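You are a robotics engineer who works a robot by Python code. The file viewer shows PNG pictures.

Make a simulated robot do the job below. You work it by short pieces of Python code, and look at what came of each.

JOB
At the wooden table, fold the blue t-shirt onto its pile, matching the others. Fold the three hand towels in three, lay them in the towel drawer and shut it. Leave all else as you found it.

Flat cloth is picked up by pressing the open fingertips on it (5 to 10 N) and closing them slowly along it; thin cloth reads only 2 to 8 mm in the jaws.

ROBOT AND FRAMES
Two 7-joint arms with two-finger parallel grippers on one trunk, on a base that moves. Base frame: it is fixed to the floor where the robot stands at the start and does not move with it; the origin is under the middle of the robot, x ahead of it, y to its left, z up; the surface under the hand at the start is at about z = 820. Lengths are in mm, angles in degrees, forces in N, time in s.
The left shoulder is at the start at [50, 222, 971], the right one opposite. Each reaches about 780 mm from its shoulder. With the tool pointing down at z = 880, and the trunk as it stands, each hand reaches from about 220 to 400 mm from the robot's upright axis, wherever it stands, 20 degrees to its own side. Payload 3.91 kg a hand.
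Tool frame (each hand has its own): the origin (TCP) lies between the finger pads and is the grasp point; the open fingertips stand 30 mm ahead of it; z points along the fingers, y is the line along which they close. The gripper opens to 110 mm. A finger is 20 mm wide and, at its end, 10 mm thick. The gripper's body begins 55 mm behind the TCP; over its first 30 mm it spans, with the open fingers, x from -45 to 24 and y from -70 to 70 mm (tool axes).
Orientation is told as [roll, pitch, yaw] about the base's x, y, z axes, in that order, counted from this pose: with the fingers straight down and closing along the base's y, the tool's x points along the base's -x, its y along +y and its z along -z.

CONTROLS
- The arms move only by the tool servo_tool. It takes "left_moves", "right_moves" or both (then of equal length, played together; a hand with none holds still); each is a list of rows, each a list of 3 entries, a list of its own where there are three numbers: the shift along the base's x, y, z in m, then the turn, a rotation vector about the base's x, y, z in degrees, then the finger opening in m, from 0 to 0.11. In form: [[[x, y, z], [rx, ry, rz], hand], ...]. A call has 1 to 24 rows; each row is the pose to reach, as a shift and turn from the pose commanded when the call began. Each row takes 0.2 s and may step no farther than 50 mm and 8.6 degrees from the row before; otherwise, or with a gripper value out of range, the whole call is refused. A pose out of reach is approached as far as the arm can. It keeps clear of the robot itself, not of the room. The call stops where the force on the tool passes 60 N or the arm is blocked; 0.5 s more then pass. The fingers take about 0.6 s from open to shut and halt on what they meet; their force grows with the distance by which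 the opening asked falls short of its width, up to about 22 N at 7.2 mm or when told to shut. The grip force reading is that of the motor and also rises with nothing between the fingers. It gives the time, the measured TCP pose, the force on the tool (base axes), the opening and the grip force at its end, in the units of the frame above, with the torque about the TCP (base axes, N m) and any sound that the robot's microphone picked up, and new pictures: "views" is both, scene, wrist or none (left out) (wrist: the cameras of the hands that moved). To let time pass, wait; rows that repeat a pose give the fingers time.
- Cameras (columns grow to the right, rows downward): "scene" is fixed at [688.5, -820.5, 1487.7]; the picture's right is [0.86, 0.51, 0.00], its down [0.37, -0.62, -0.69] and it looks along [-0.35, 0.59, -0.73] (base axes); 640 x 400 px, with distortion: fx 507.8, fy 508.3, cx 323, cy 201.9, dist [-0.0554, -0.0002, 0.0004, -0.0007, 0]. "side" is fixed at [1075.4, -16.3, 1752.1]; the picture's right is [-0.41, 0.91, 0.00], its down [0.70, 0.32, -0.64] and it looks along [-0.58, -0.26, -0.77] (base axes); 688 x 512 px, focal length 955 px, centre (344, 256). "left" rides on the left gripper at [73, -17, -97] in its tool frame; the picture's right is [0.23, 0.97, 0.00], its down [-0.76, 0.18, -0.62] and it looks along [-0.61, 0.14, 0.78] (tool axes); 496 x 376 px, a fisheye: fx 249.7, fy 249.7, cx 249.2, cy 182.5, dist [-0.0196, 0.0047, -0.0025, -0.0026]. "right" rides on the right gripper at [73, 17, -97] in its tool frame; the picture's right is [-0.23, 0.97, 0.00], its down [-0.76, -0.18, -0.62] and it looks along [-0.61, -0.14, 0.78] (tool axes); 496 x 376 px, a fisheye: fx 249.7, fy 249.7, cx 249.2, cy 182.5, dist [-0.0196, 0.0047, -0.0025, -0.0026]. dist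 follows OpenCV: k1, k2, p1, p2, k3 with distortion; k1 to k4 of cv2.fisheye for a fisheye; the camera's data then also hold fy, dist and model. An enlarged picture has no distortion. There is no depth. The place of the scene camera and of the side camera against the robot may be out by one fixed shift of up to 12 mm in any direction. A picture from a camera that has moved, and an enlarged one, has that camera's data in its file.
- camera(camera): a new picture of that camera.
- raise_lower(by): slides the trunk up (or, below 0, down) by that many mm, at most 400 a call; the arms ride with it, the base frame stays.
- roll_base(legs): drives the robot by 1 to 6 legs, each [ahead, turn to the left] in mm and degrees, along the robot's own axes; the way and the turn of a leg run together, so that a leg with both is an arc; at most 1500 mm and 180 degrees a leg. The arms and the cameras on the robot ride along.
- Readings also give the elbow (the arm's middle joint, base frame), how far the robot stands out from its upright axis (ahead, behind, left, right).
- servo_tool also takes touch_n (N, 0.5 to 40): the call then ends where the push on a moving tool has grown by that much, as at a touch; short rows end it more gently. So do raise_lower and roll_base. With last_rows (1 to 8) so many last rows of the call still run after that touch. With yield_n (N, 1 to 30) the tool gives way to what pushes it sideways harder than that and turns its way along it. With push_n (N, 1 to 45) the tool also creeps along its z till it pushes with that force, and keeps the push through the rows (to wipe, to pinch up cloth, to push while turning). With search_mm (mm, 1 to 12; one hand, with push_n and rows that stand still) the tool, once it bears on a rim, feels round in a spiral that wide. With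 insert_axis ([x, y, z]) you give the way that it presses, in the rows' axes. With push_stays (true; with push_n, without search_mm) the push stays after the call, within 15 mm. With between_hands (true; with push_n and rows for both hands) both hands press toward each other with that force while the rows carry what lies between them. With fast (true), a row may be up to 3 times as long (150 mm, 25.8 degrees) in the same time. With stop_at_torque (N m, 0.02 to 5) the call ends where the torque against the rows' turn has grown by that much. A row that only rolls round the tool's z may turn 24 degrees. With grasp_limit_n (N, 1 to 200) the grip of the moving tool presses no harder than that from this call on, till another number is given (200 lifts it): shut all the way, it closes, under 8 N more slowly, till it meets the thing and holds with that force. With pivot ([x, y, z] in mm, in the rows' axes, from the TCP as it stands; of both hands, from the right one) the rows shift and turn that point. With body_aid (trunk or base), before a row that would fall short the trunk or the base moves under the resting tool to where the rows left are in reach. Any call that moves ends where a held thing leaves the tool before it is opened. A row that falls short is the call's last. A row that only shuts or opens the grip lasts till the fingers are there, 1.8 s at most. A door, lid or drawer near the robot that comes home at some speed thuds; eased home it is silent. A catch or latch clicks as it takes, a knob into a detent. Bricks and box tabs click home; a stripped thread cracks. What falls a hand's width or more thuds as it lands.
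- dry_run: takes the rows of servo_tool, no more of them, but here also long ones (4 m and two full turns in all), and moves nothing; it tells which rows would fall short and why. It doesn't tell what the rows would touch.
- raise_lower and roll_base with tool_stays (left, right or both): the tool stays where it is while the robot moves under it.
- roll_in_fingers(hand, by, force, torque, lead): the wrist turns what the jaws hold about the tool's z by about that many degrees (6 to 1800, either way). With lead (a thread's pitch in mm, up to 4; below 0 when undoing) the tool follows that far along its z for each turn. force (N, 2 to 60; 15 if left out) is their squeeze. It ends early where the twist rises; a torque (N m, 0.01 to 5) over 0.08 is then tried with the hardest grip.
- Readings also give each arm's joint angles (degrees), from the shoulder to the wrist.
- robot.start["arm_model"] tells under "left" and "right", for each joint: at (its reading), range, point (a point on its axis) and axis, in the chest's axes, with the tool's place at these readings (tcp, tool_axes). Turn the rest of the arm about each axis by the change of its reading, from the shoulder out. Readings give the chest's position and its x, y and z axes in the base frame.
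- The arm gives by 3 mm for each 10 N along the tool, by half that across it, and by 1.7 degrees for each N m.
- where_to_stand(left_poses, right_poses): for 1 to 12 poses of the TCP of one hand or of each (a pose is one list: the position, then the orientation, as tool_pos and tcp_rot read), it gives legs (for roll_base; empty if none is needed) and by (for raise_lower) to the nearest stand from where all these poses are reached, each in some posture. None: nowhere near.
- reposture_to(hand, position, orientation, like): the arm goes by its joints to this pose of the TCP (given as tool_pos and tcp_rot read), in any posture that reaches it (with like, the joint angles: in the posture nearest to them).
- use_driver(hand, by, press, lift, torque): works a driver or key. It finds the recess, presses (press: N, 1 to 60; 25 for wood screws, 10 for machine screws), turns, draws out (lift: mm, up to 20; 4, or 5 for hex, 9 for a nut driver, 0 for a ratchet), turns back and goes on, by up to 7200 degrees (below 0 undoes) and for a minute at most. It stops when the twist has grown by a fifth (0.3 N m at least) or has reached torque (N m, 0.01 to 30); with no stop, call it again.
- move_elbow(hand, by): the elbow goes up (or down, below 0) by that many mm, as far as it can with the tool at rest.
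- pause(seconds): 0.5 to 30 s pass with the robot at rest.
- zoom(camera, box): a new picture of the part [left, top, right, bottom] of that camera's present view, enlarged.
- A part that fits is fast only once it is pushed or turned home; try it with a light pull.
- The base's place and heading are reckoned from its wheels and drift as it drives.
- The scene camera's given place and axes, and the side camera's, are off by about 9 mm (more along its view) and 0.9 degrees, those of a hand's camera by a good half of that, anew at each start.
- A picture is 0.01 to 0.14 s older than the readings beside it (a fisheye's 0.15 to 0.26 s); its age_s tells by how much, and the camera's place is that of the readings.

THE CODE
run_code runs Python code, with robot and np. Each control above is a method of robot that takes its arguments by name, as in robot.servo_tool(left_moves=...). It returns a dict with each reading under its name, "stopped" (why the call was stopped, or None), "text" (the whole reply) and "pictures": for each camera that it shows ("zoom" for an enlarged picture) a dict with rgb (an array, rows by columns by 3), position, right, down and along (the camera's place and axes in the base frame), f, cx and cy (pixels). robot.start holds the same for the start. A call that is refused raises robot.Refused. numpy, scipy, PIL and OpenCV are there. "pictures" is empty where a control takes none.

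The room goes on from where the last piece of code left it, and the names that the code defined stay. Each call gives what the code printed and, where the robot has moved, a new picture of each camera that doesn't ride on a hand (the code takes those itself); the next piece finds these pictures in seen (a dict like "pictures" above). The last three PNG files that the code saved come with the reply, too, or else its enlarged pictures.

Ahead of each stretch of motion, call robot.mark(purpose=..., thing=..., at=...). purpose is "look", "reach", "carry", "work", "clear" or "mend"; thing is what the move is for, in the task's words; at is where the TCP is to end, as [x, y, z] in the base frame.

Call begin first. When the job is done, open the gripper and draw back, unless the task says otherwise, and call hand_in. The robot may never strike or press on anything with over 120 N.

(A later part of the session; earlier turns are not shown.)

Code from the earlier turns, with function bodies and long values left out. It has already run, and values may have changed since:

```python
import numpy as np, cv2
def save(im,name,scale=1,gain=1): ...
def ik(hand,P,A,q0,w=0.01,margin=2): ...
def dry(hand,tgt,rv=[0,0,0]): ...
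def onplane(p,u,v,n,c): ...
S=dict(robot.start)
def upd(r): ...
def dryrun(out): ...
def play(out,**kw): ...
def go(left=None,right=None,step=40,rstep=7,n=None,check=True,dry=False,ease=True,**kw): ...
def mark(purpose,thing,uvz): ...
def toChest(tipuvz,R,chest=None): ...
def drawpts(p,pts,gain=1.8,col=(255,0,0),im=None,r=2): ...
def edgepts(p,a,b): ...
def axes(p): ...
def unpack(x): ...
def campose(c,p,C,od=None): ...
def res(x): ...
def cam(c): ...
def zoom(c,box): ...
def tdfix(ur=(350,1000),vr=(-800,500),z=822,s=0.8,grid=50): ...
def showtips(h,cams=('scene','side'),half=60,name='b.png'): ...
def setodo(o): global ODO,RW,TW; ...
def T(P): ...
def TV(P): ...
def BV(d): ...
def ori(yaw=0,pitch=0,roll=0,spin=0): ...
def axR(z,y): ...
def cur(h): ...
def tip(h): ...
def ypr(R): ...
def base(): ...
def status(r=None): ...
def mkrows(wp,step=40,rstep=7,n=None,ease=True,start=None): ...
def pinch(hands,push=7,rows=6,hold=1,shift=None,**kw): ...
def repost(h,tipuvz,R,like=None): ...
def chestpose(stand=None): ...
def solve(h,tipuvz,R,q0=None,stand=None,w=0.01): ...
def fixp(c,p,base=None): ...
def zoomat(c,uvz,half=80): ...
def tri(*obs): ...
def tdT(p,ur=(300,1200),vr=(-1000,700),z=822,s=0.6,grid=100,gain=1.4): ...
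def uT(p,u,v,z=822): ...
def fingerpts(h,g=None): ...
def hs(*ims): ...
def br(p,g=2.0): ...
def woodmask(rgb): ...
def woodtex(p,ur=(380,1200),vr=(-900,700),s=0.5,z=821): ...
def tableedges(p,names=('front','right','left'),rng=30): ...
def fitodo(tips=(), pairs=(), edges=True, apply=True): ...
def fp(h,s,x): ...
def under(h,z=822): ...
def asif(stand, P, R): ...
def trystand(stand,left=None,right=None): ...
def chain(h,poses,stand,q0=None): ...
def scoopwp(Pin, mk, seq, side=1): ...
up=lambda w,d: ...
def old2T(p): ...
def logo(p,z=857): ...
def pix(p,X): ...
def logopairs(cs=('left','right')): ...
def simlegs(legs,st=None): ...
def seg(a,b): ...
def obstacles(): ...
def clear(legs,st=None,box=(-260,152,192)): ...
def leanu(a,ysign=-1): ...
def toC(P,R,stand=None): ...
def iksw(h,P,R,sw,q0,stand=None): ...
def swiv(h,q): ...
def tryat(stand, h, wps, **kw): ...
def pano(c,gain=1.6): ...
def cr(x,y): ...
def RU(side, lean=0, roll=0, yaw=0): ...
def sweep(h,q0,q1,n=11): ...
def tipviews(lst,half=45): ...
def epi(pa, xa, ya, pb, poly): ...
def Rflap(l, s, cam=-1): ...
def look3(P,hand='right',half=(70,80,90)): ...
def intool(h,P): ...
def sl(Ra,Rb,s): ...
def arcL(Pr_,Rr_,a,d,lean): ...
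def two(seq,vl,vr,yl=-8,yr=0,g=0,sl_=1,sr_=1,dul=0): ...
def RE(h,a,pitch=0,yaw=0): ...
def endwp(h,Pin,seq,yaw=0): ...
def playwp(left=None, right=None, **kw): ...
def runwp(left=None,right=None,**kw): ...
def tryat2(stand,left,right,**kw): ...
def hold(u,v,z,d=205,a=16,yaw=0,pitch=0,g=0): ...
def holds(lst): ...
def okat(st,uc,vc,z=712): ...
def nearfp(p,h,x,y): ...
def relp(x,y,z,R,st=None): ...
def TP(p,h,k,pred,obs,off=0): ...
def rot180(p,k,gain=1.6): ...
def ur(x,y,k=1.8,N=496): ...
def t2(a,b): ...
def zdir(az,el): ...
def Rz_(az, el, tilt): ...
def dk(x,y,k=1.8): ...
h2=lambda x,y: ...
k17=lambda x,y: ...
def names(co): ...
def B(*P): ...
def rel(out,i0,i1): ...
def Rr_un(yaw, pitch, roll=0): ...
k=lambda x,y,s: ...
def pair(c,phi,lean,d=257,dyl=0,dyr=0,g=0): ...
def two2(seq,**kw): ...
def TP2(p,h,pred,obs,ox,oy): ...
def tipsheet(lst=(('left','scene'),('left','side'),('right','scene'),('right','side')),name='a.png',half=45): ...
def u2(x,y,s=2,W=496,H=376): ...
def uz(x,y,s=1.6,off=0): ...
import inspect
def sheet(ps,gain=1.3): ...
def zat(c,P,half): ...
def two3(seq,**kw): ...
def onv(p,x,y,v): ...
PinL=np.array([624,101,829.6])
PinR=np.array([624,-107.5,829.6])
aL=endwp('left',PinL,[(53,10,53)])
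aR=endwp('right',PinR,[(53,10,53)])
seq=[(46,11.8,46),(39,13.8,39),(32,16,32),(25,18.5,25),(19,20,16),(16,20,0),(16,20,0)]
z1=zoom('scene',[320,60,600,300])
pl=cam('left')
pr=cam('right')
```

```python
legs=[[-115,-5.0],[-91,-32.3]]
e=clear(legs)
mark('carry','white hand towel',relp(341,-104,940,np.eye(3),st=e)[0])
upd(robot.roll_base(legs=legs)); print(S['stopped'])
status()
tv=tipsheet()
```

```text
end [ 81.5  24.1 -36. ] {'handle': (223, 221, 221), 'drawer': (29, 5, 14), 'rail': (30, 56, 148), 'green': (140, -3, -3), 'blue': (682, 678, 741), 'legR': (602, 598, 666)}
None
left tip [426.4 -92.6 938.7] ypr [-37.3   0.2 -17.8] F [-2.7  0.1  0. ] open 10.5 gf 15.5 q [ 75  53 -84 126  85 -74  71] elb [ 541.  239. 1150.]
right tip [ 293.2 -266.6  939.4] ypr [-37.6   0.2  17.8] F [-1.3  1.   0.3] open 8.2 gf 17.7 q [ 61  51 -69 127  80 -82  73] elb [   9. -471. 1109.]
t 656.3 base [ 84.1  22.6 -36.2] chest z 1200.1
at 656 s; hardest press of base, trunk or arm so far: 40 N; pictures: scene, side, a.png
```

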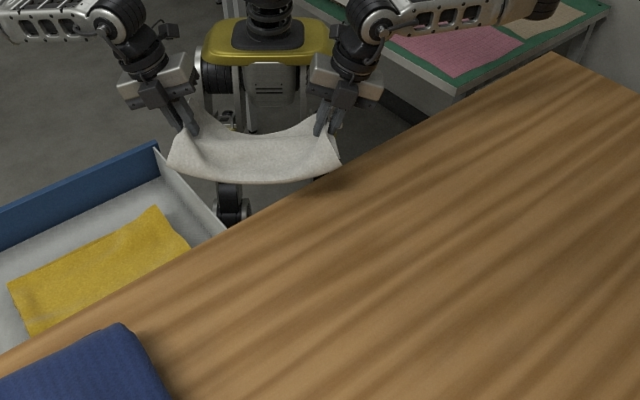

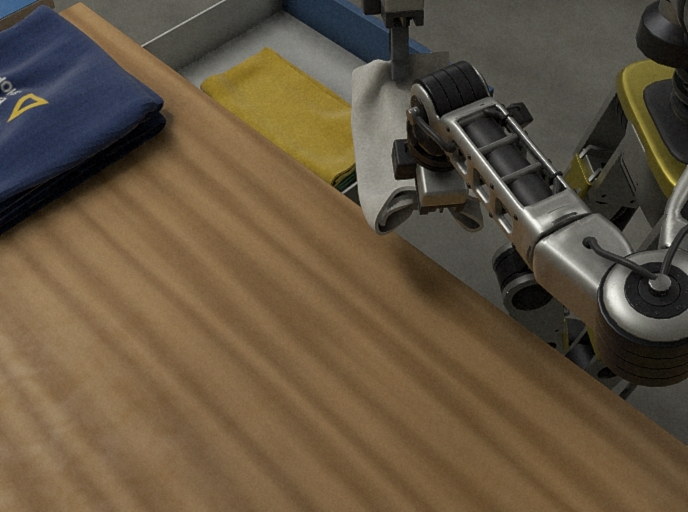

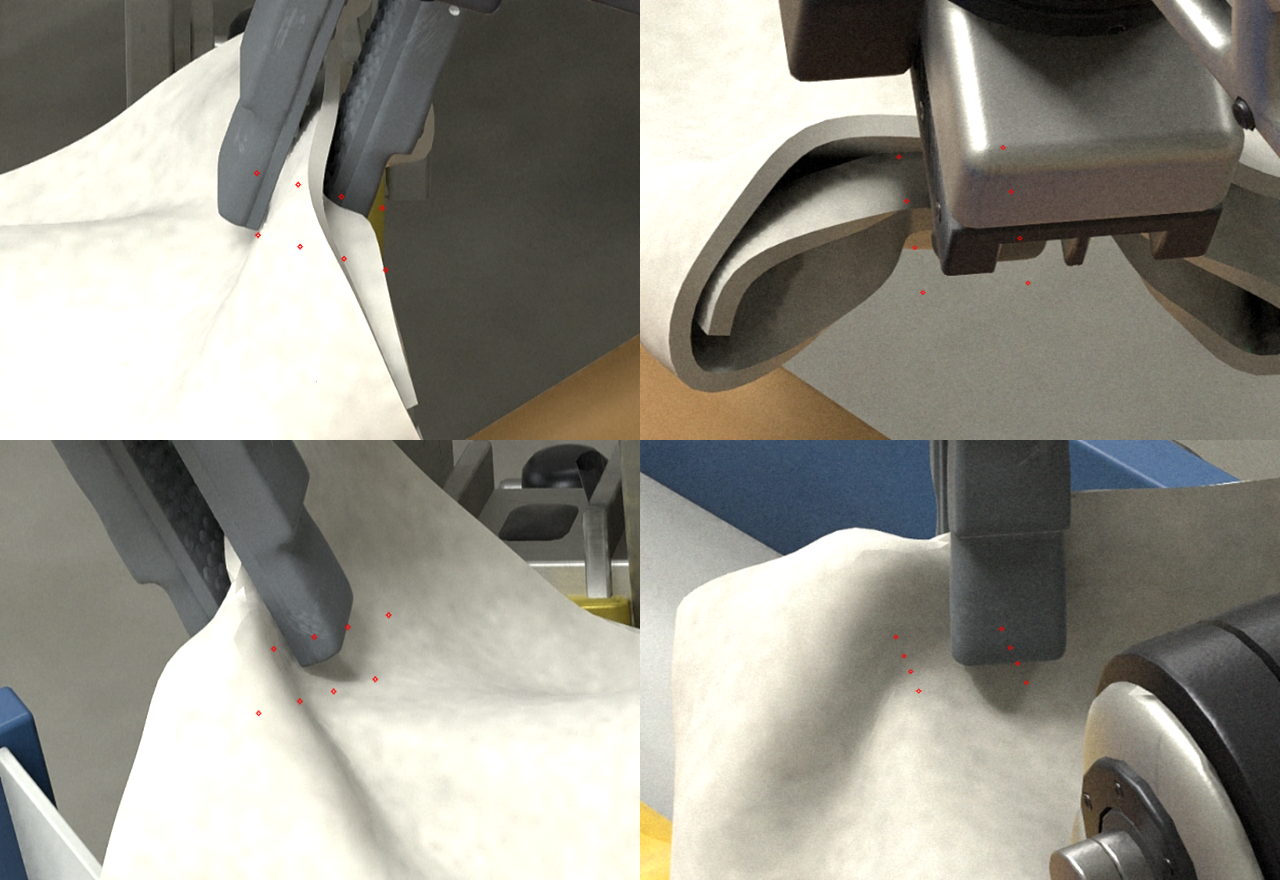

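```python
tips_=[TP2(tv[0],'left',(258,235),(220,218),0,0),TP2(tv[0],'left',(300,247),(260,232),0,0),
       TP2(tv[2],'right',(375,679),(343,654),0,440),TP2(tv[2],'right',(334,691),(303,667),0,440),
       TP2(tv[3],'right',(919,691),(955,666),640,440),TP2(tv[3],'right',(1026,683),(1063,659),640,440)]
fitodo(tips=tips_,edges=True)
status()
sc=cam('scene'); sd=cam('side')
print('yellow far-R',uT(sd,202,85,735),'near-R',tri((sd,268,48),(sc,7,284))[0],'near-L',tri((sd,389,123),(sc,155,205))[0],'far-L',uT(sd,333,182,735))
Wc=holds([(320,-335,940,219,17,-17),(272,-483,938,219,15,0)])
go(**Wc,step=28,dry=True)
```

```text
edges [] corr [-6.8  1.7 -0.8] rms 0.32
left tip [417.8 -95.9 938.7] ypr [-38.2   0.2 -17.8] F [-2.7  0.1  0. ] open 10.5 gf 15.5 q [ 75  53 -84 126  85 -74  71] elb [ 538.  234. 1150.]
right tip [ 282.2 -267.9  939.4] ypr [-38.5   0.2  17.8] F [-1.3  1.   0.3] open 8.2 gf 17.7 q [ 61  51 -69 127  80 -82  73] elb [  -5. -468. 1109.]
t 656.3 base [ 77.2  24.3 -37.1] chest z 1200.1
yellow far-R [ 340.1 -634.6  735. ] near-R [ 196.7 -637.1  727.6] near-L [ 208.7 -346.3  755.2] far-L [ 340.  -332.3  735. ]
13 rows: every row is in reach
at 656 s; hardest press of base, trunk or arm so far: 40 N; pictures: scene, side
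```

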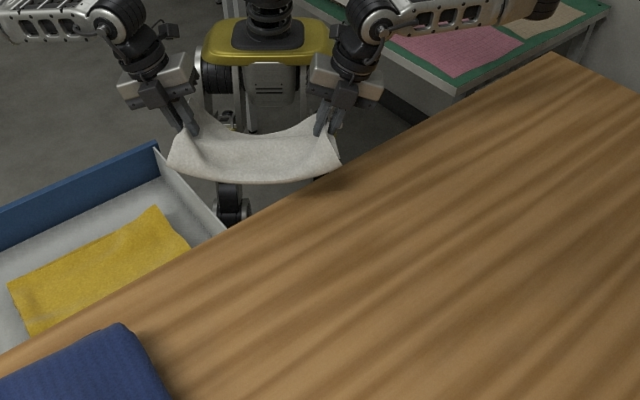

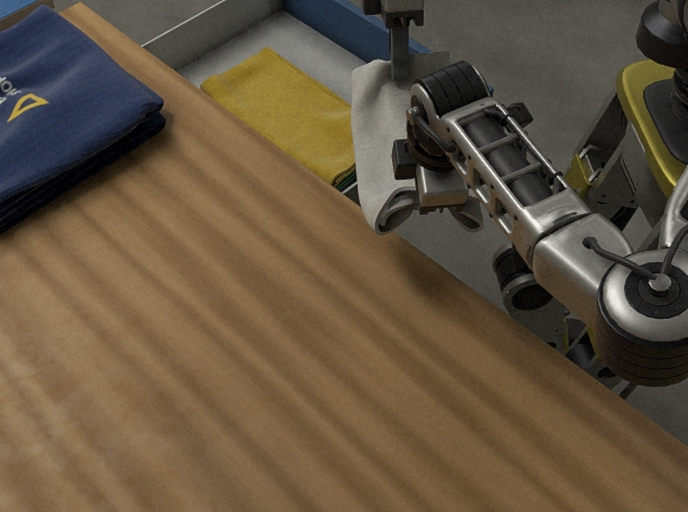

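```python
mark('carry','white hand towel',(272,-593,798))
r=go(**Wc,step=28)
status()
upd(robot.raise_lower(by=-130)); print(S['stopped'])
status()
pl=cam('left'); pr=cam('right')
save(np.hstack([pl['rgb'],pr['rgb']]),'b.png',2,1.3)
z1=zoom('scene',[0,130,280,400]); save(z1['rgb'],'a.png',1.6,1.5)
```

```text
left tip [ 271.3 -373.   938. ] ypr [ -0.4   0.  -15.1] F [ 0.3  0.6 -0.4] open 10.5 gf 15.1 q [ 78 -13 -87  75  68 -80 125] elb [ 419.  -68. 1141.]
right tip [ 271.6 -592.4  938.5] ypr [-0.3  0.2 15. ] F [-2.1  1.2  0.3] open 8.2 gf 17.1 q [  75   43  -67   49   86 -100  -33] elb [  45. -471. 1147.]
t 659.4 base [ 77.   24.4 -37.1] chest z 1199.8
None
left tip [ 271.6 -374.   809.2] ypr [ -0.1   0.  -15.2] F [-1.6  2.   0.1] open 10.5 gf 15.3 q [ 78 -14 -87  75  69 -80 125] elb [ 420.  -69. 1013.]
right tip [ 271.5 -592.1  809.2] ypr [-0.1  0.2 14.9] F [-2.6  0.9  2.4] open 8.2 gf 17.1 q [  76   44  -69   49   88 -100  -33] elb [  44. -472. 1020.]
t 661.9 base [ 77.   24.4 -37.1] chest z 1069.1
at 662 s; hardest press of base, trunk or arm so far: 40 N; pictures: scene, side, b.png, a.png
```

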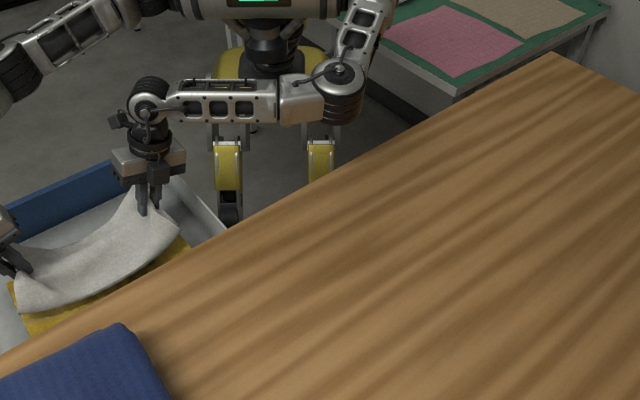

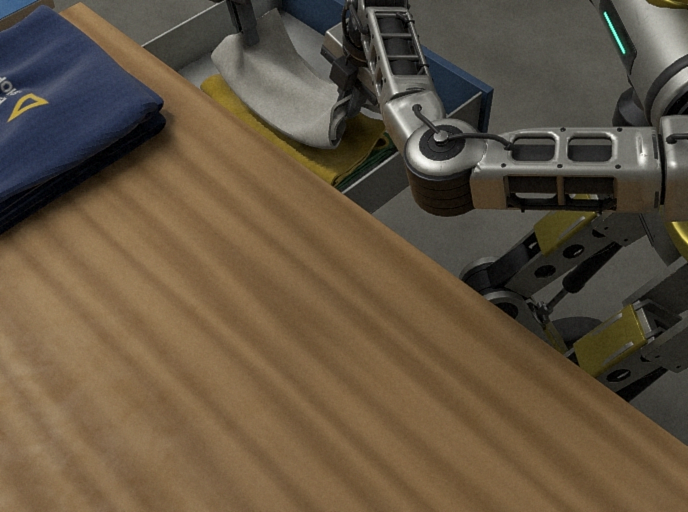

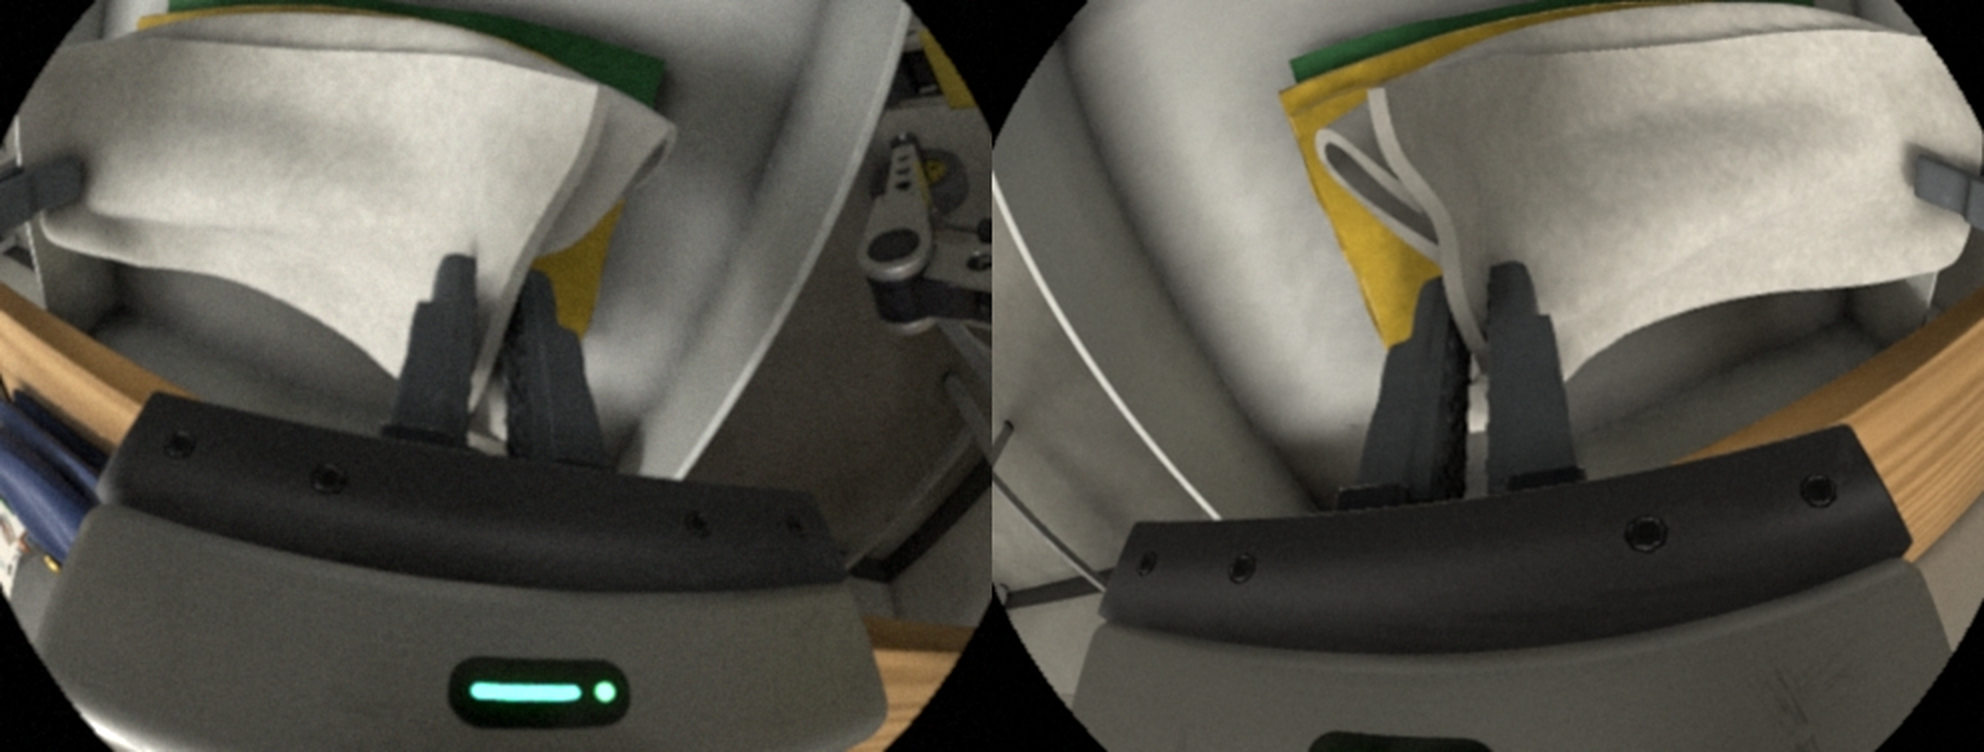

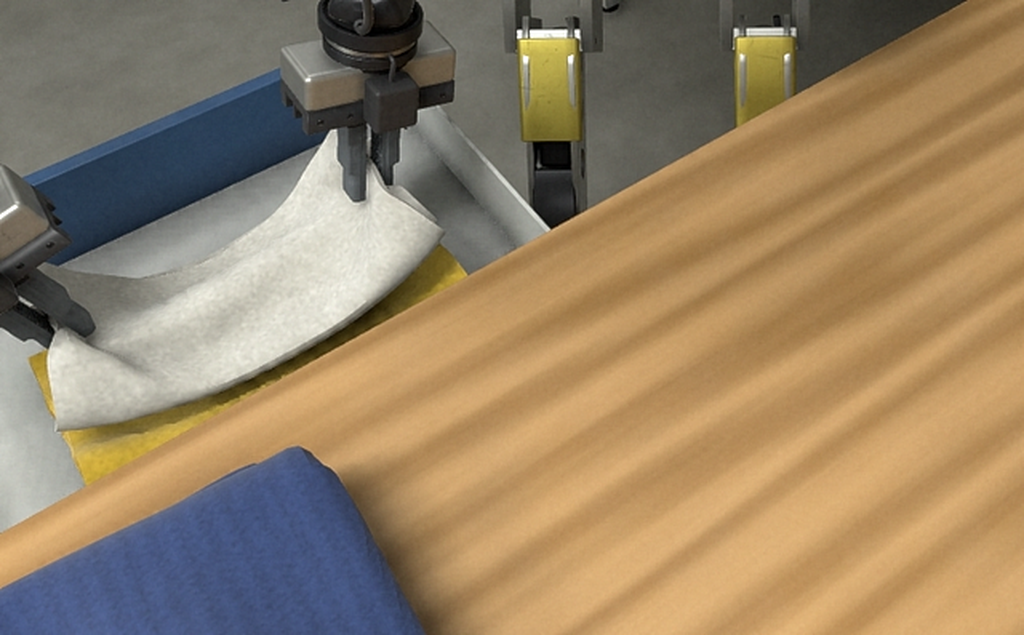

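```python
print('R end',uT(pr,*h2(1283-992,93),730),uT(pr,*h2(1384-992,340),730),'L end',uT(pl,*h2(622,210),732),uT(pl,*h2(586,333),732))
print('near edge yellow',uT(pr,*h2(1500-992,15),730),'green',uT(pr,*h2(1290-992,60),712),uT(pl,*h2(663,62),712))
print('white near crease',tri((pl,*h2(410,7)),(pr,*h2(1760-992,3)))[0])
```

```text
R end [ 199.8 -633.7  730. ] [ 319.2 -632.7  730. ] L end [ 255.9 -340.9  732. ] [ 319.2 -335.8  732. ]
near edge yellow [ 195.2 -545.6  730. ] green [ 187.  -629.1  712. ] [ 189.3 -344.   712. ]
white near crease [ 196.8 -438.3  760. ]
at 662 s; hardest press of base, trunk or arm so far: 40 N; pictures: none, as the robot has not moved
```

```python
mark('carry','white hand towel',(273,-603,748))
r=go(**holds([(273,-485,787,222,13),(273,-485,763,230,10),(273,-485,748,236,8)]),step=12)
status()
pl=cam('left'); pr=cam('right')
save(np.hstack([pl['rgb'],pr['rgb']]),'b.png',2,1.3)
z1=zoom('scene',[0,130,280,400]); save(z1['rgb'],'a.png',1.6,1.5)
```

```text
left tip [ 272.7 -367.8  747.8] ypr [-0.1 -0.3 -8.2] F [-2.8 -3.6  0.7] open 11.3 gf 16.4 q [ 73 -18 -91  64  69 -80 120] elb [396. -76. 987.]
right tip [ 273.5 -601.7  747.7] ypr [ 0.1 -0.2  8.4] F [-2.6  4.6  2.7] open 8.2 gf 17.2 q [ 70  44 -70  51  83 -89 -32] elb [  39. -468.  996.]
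t 663.9 base [ 77.   24.4 -37.1] chest z 1069.1
at 664 s; hardest press of base, trunk or arm so far: 40 N; pictures: scene, side, b.png, a.png
```

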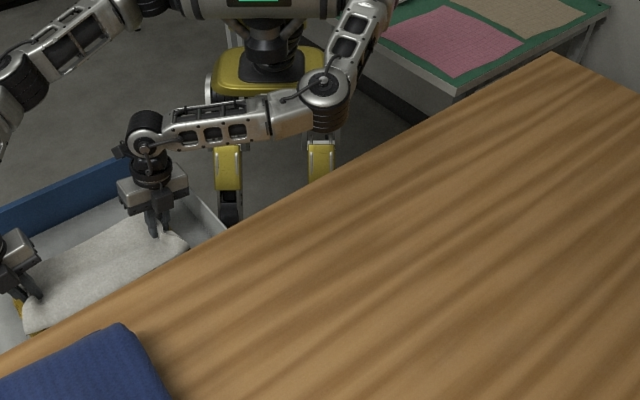

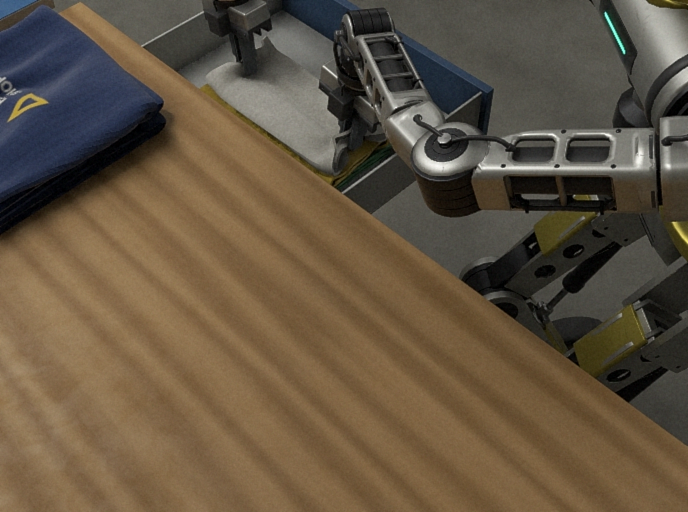

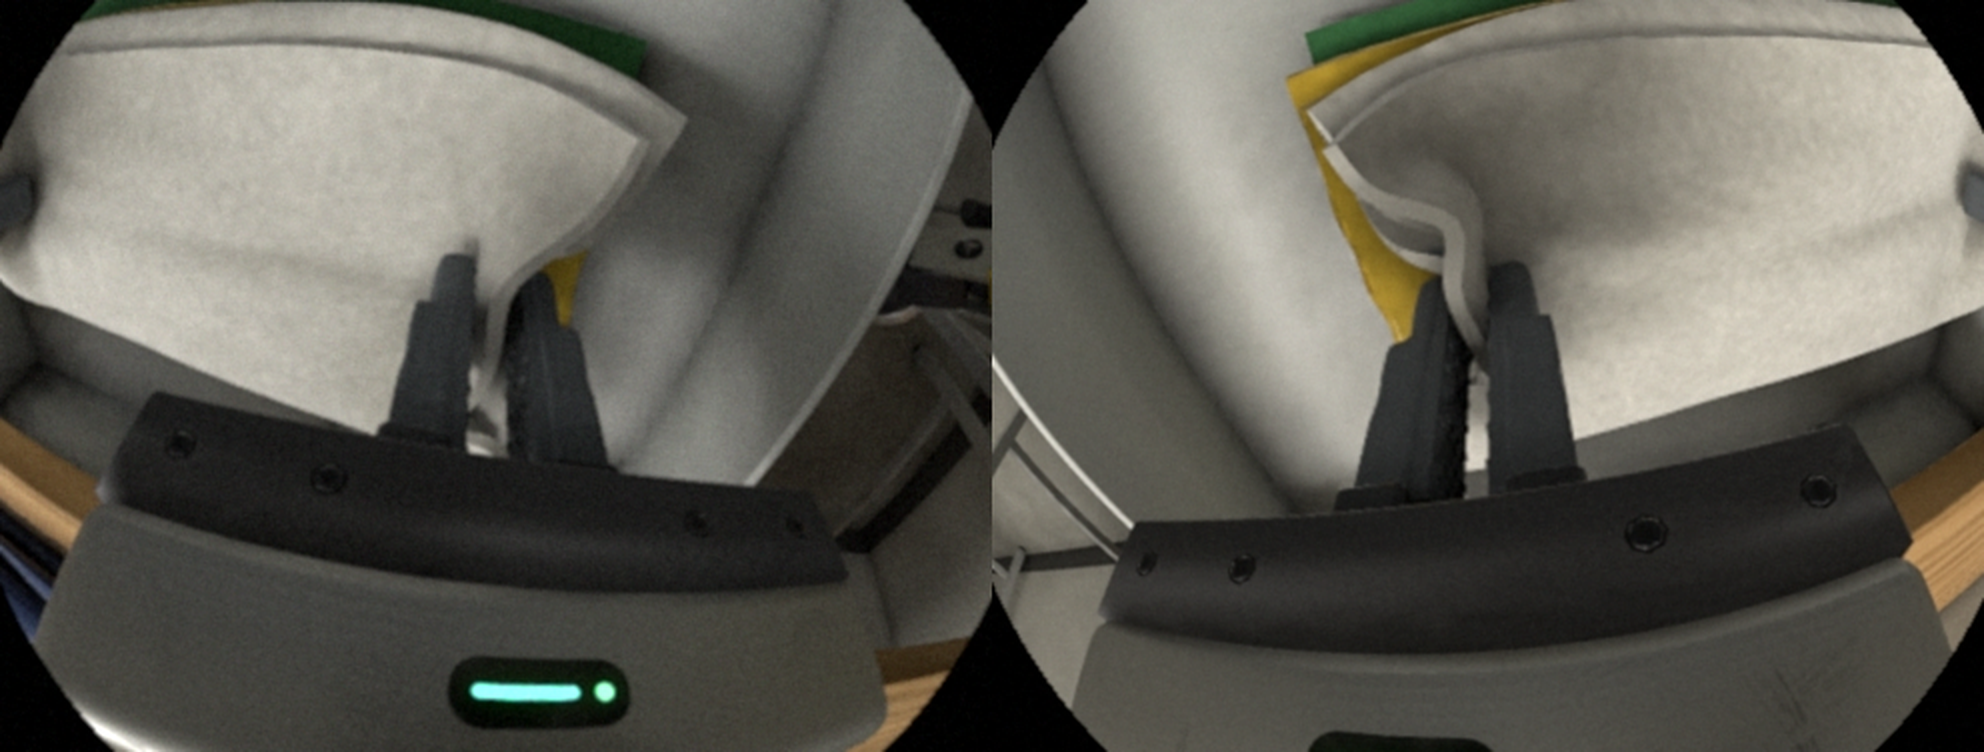

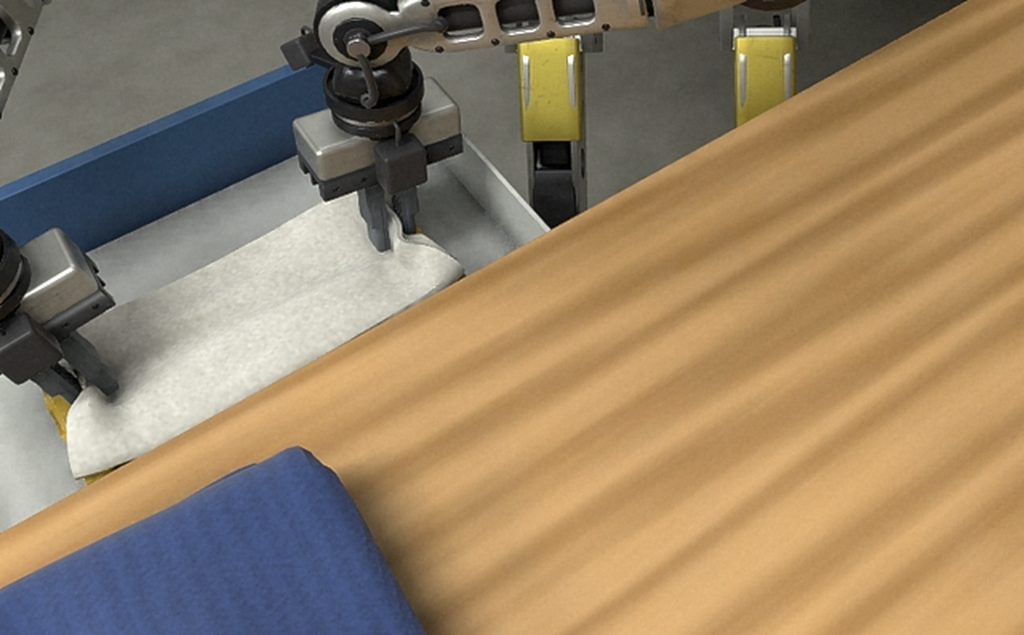

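```python
rl=[dict(u=273,v=-485,z=z,d=d,a=a,g=g) for z,d,a,g in [(748,242,7,18),(749,252,6,32),(752,263,5,46),(760,272,5,57),(778,277,5,58),(806,278,5,58),(832,278,5,58)]]
mark('clear','white hand towel',(273,-624,832))
r=runwp(**holds(rl))
status()
pl=cam('left'); pr=cam('right')
save(np.hstack([pl['rgb'],pr['rgb']]),'b.png',2,1.3)
z1=zoom('scene',[0,130,280,400]); save(z1['rgb'],'a.png',1.6,1.5)
z2=zoom('side',[170,10,450,220]); save(z2['rgb'],'c.png',1.5,1.6)
```

```text
left tip [ 272.8 -344.1  831.1] ypr [-0.1  0.2 -4.9] F [-1.3 -1.1 -0.5] open 57.3 gf 0.1 q [ 81 -15 -84  72  77 -91 123] elb [ 415.  -75. 1028.]
right tip [ 272.2 -625.9  831.4] ypr [0.  0.2 4.7] F [-1.   1.3 -1.2] open 57.3 gf 0.1 q [ 78  45 -69  52  80 -97 -32] elb [  40. -475. 1032.]
t 665.7 base [ 77.   24.4 -37.1] chest z 1069.5
at 666 s; hardest press of base, trunk or arm so far: 40 N; pictures: scene, side, b.png, a.png, c.png
```

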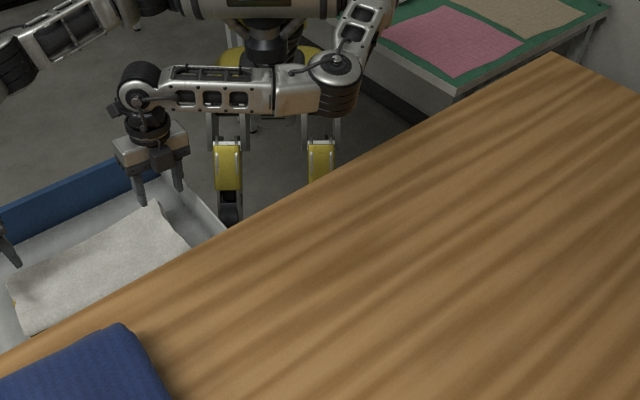

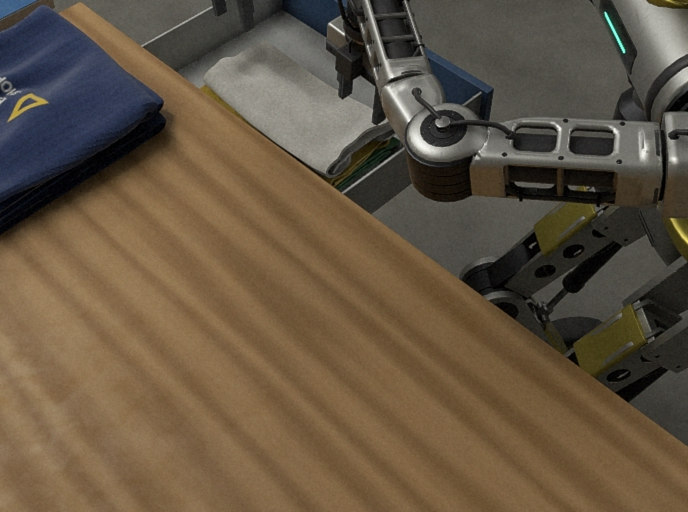

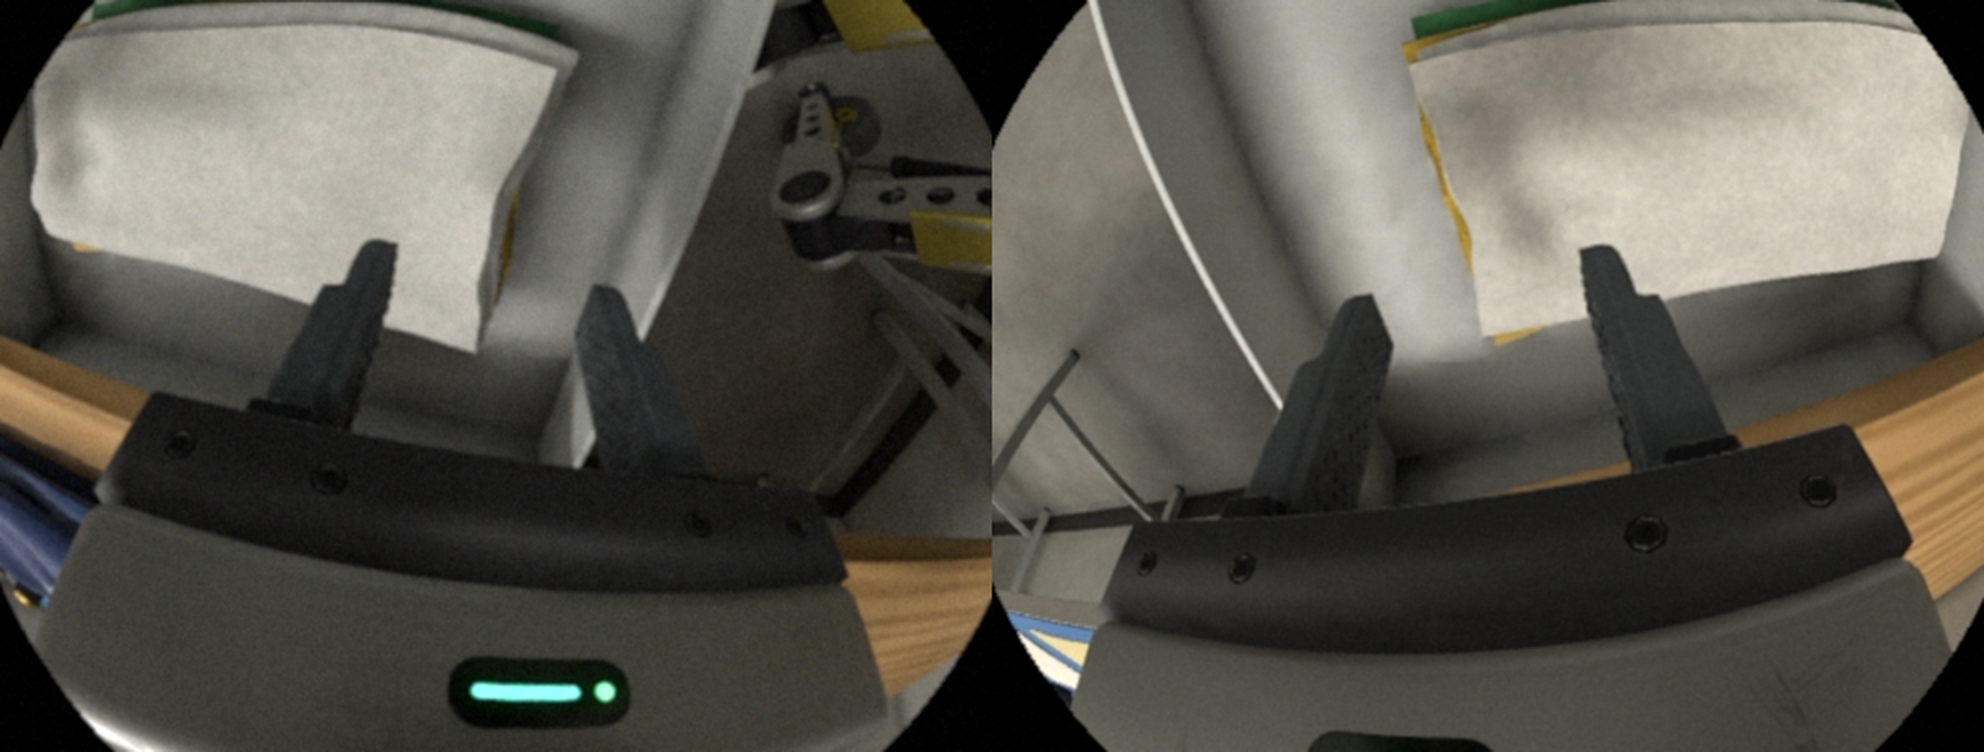

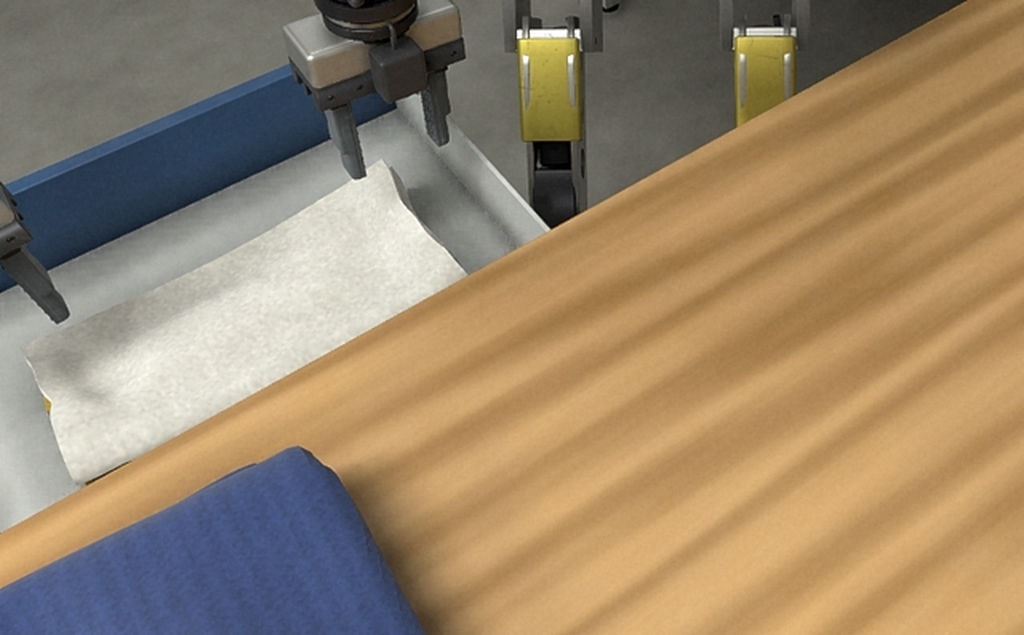

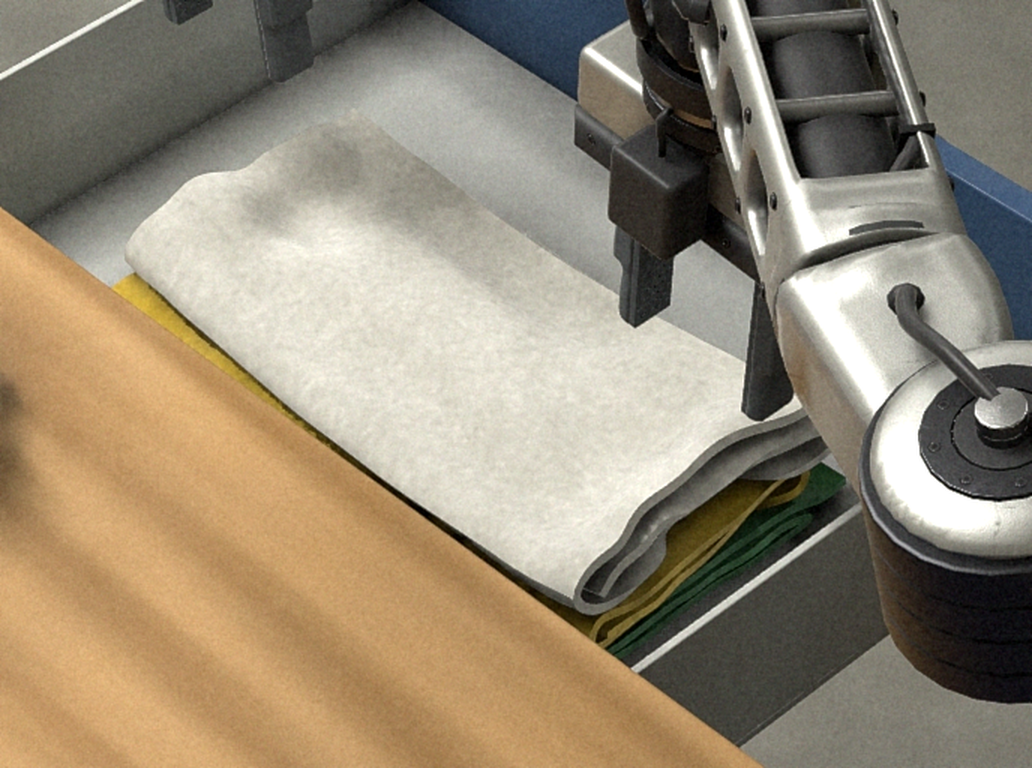

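```python
print('near-left top corner',tri((z1,383/1.6,160/1.6),(pl,*h2(557,70))))
polyL=[h2(*q_) for q_ in [(557,70),(533,125),(510,170),(492,210),(488,255),(477,300),(478,352)]]
for q_ in [(790,412),(740,432),(690,468),(640,508),(610,550),(582,585)]:
    try: print(q_,epi(z2,q_[0]/1.5,q_[1]/1.5,pl,polyL))
    except Exception as e: print(e)
polyR=[h2(x-992,y) for x,y in [(1410,68),(1420,110),(1445,175),(1466,235),(1478,290),(1485,336)]]
for q_ in [(355,112),(300,130),(250,162),(195,178),(150,212),(127,250)]:
    try: print(q_,epi(z2,q_[0]/1.5,q_[1]/1.5,pr,polyR))
    except Exception as e: print(e)
zq=zoom('right',[330,0,496,180]); save(zq['rgb'],'a.png',2,1.4)
zq2=zoom('left',[0,20,140,180]); save(zq2['rgb'],'b.png',2,1.4)
```

```text
near-left top corner (array([ 207.5, -341.3,  768.2]), array([0.6, 0.6]))
(790, 412) (array([ 221.7, -342.4,  768.8]), np.float64(0.1))
(740, 432) (array([ 246. , -346.8,  770.6]), np.float64(0.2))
(690, 468) (array([ 271.3, -350.6,  765. ]), np.float64(0.1))
(640, 508) (array([ 302.8, -347.4,  766.3]), np.float64(0.1))
(610, 550) (array([ 320. , -347.1,  754.9]), np.float64(0.1))
(582, 585) (array([ 338.7, -343.8,  750.7]), np.float64(0.1))
(355, 112) (array([ 206.8, -631.6,  751.9]), np.float64(2.1))
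(300, 130) (array([ 235.5, -632.8,  756.9]), np.float64(0.0))
(250, 162) (array([ 266.4, -630.8,  757.5]), np.float64(0.1))
(195, 178) (array([ 297.4, -630.5,  766.4]), np.float64(0.1))
(150, 212) (array([ 321.2, -633.1,  759.6]), np.float64(0.2))
(127, 250) (array([ 335.1, -634.7,  745.6]), np.float64(0.1))
at 666 s; hardest press of base, trunk or arm so far: 40 N; pictures: a.png, b.png
```

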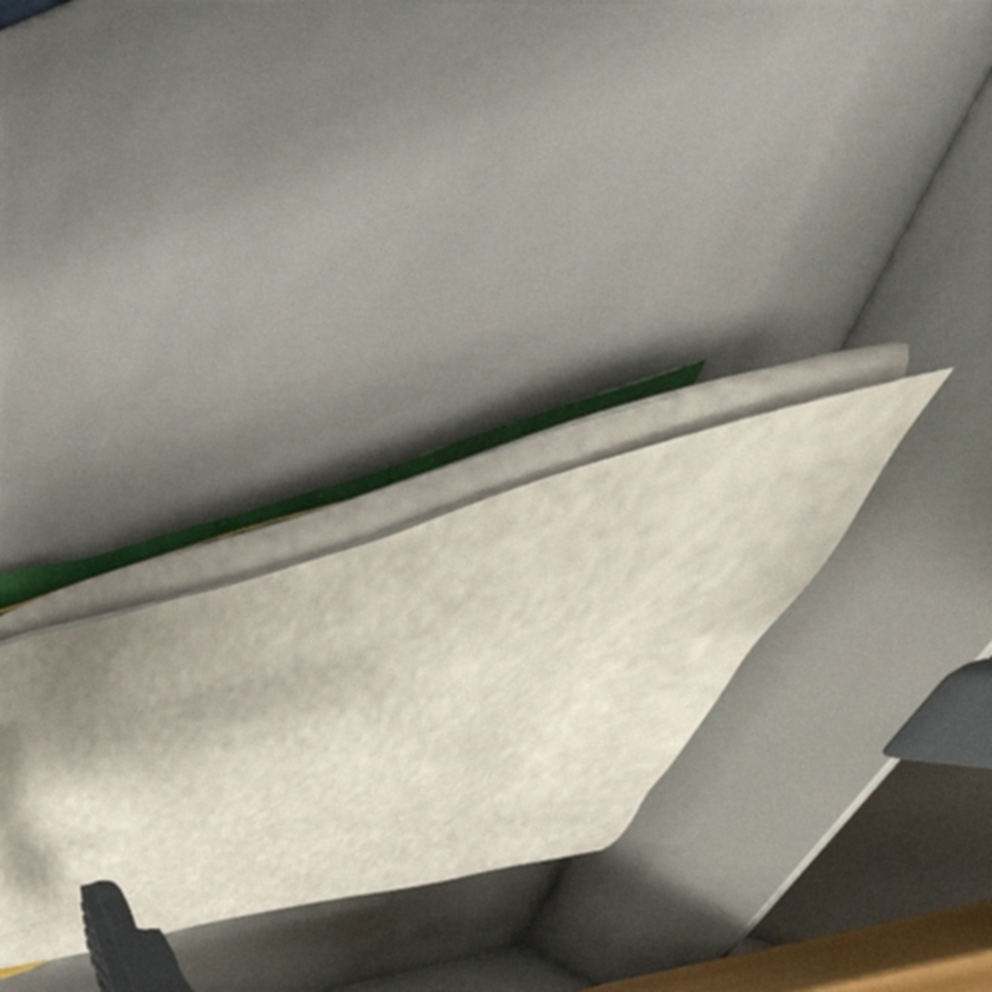

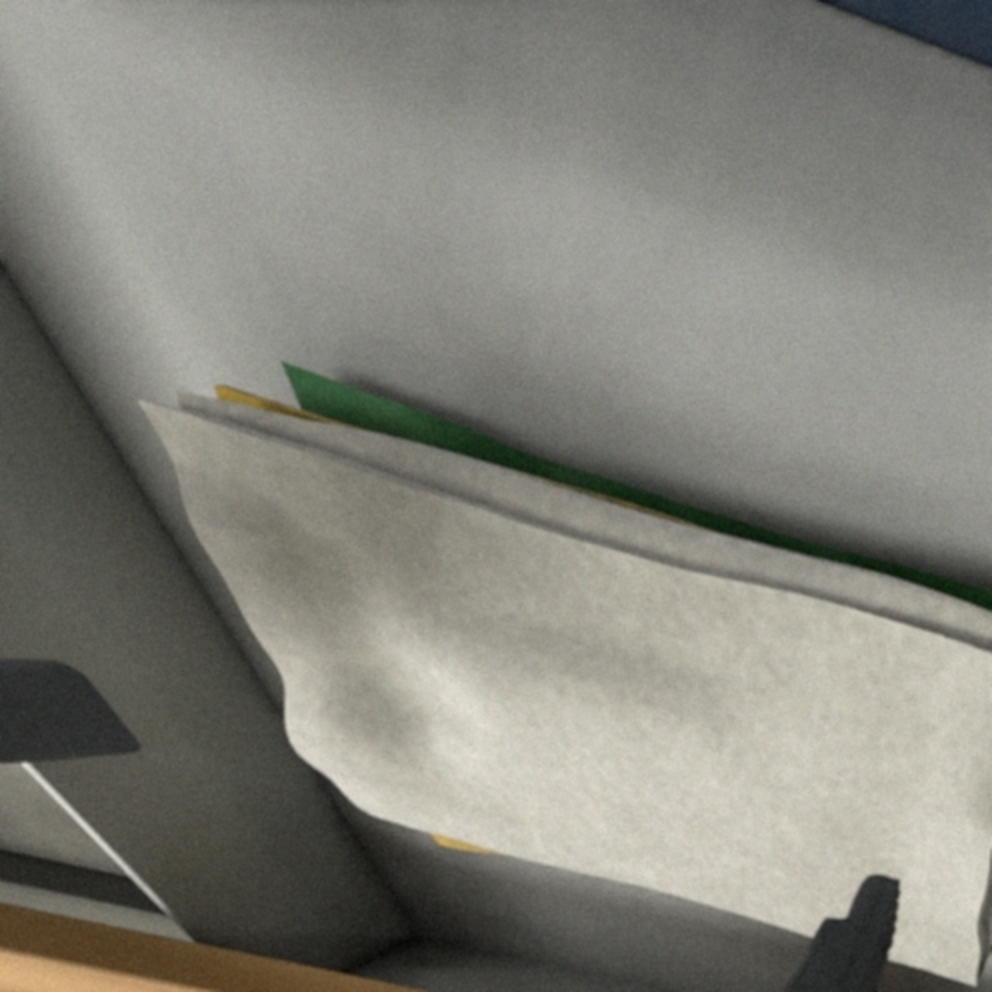

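```python
cL=cur('left')[1]; cR=cur('right')[1]
RLp=ori(-88,0,0); RRp=ori(80,0,0)
WL=[((266,-353,822),sl(cL,RLp,0.5),60),((259,-360,795),RLp,62),((259,-360,778),RLp,62)]
WR=[((273,-620,822),sl(cR,RRp,0.5),54),((272,-616,795),RRp,50),((272,-616,778),RRp,50)]
for h,Wp in (('left',WL+[((259,-360,740),RLp,62)]),('right',WR+[((272,-616,740),RRp,50)])):
    q=None
    for w in Wp:
        o=solve(h,w[0],w[1],q0=q); q=o[0]; print(h,o)
go(left=WL,right=WR,step=30,rstep=8,dry=True)
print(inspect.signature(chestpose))
```

```text
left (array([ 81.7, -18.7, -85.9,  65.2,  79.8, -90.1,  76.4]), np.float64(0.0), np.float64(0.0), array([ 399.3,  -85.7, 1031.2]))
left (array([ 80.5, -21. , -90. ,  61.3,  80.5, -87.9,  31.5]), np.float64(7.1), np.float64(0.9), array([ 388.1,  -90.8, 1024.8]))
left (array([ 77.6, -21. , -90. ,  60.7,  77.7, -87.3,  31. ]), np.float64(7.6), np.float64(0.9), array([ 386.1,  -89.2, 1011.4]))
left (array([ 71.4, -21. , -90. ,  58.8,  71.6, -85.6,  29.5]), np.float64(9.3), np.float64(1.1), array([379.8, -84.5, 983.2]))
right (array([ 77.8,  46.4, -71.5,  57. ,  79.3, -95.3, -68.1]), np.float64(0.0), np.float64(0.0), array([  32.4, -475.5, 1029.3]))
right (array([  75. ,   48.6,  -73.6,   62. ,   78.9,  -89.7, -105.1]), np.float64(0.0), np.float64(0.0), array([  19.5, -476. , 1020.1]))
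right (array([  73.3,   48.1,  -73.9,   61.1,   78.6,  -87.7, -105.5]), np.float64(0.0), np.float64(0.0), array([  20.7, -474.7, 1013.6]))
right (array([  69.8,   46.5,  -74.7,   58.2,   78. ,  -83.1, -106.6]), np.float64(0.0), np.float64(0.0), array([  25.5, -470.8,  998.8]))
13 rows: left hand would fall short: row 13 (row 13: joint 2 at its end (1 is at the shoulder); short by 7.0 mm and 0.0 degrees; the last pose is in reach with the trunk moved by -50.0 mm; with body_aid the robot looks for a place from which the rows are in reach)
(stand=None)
at 666 s; hardest press of base, trunk or arm so far: 40 N; pictures: scene, side
```

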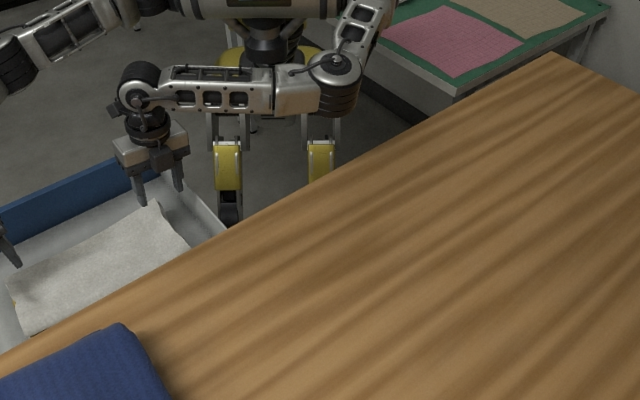

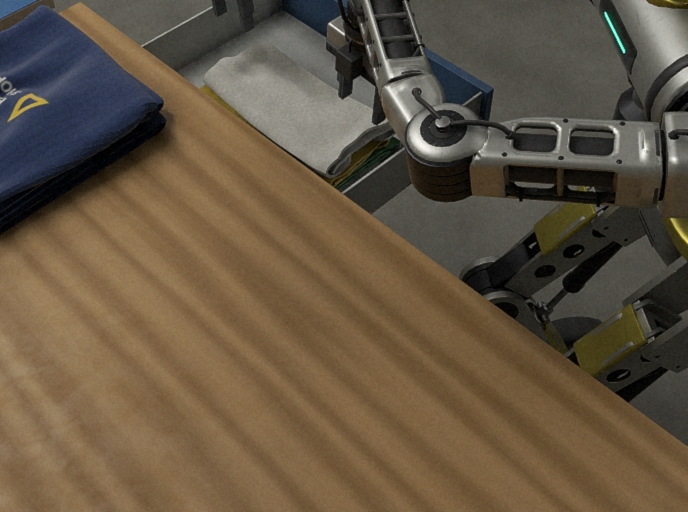

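```python
RLp=RU(-1,0,-10,2)
WL=[((266,-351,822),sl(cL,RLp,0.5),60),((260,-359,797),RLp,62),((260,-360,779),RLp,62)]
WR=[((273,-620,822),sl(cR,RRp,0.5),54),((272,-616,797),RRp,50),((272,-616,779),RRp,50)]
print(solve('left',(260,-360,738),RLp))
go(left=WL+[((260,-360,738),RLp,62)],right=WR+[((272,-616,738),RRp,50)],step=30,rstep=8,dry=True)
mark('work','white hand towel',(272,-616,740))
r=go(left=WL,right=WR,step=30,rstep=8)
status()
r=go(left=[((260,-360,738),RLp,62)],right=[((272,-616,738),RRp,50)],step=8,touch_n=6)
print(S['stopped']); status()
z2=zoom('side',[170,10,450,220]); save(z2['rgb'],'c.png',1.5,1.6)
z1=zoom('scene',[0,130,280,400]); save(z1['rgb'],'a.png',1.6,1.5)
```

```text
(array([ 76.7, -16.7, -98.6,  69. ,  73.5, -73.2,  38. ]), np.float64(0.0), np.float64(0.0), array([ 403.9,  -76.8, 1002.3]))
14 rows: every row is in reach
left tip [ 260.  -360.2  778.9] ypr [-88. -10.   0.] F [-2.4  1.3  0. ] open 63.2 gf 0.1 q [ 80 -16 -94  72  75 -78  39] elb [ 410.  -77. 1020.]
right tip [ 272.5 -616.3  779.3] ypr [79.9 -0.2  0.1] F [-1.7  1.1  0.3] open 51.5 gf 0.1 q [  74   48  -75   61   79  -88 -106] elb [  22. -475. 1016.]
t 668.9 base [ 77.   24.4 -37.1] chest z 1069.5
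None
left tip [ 261.  -360.1  740.1] ypr [-87.9 -10.2   0. ] F [-0.4  1.5  4. ] open 62.0 gf 0.1 q [ 76 -16 -97  69  72 -74  38] elb [404. -76. 998.]
right tip [ 272.3 -615.1  739.6] ypr [79.9 -0.1 -0.5] F [-1.5  2.   5. ] open 49.1 gf 0.0 q [  70   47  -75   59   78  -82 -106] elb [  24. -471.  999.]
t 671.0 base [ 77.   24.4 -37.1] chest z 1069.7
at 671 s; hardest press of base, trunk or arm so far: 40 N; pictures: scene, side, c.png, a.png
```

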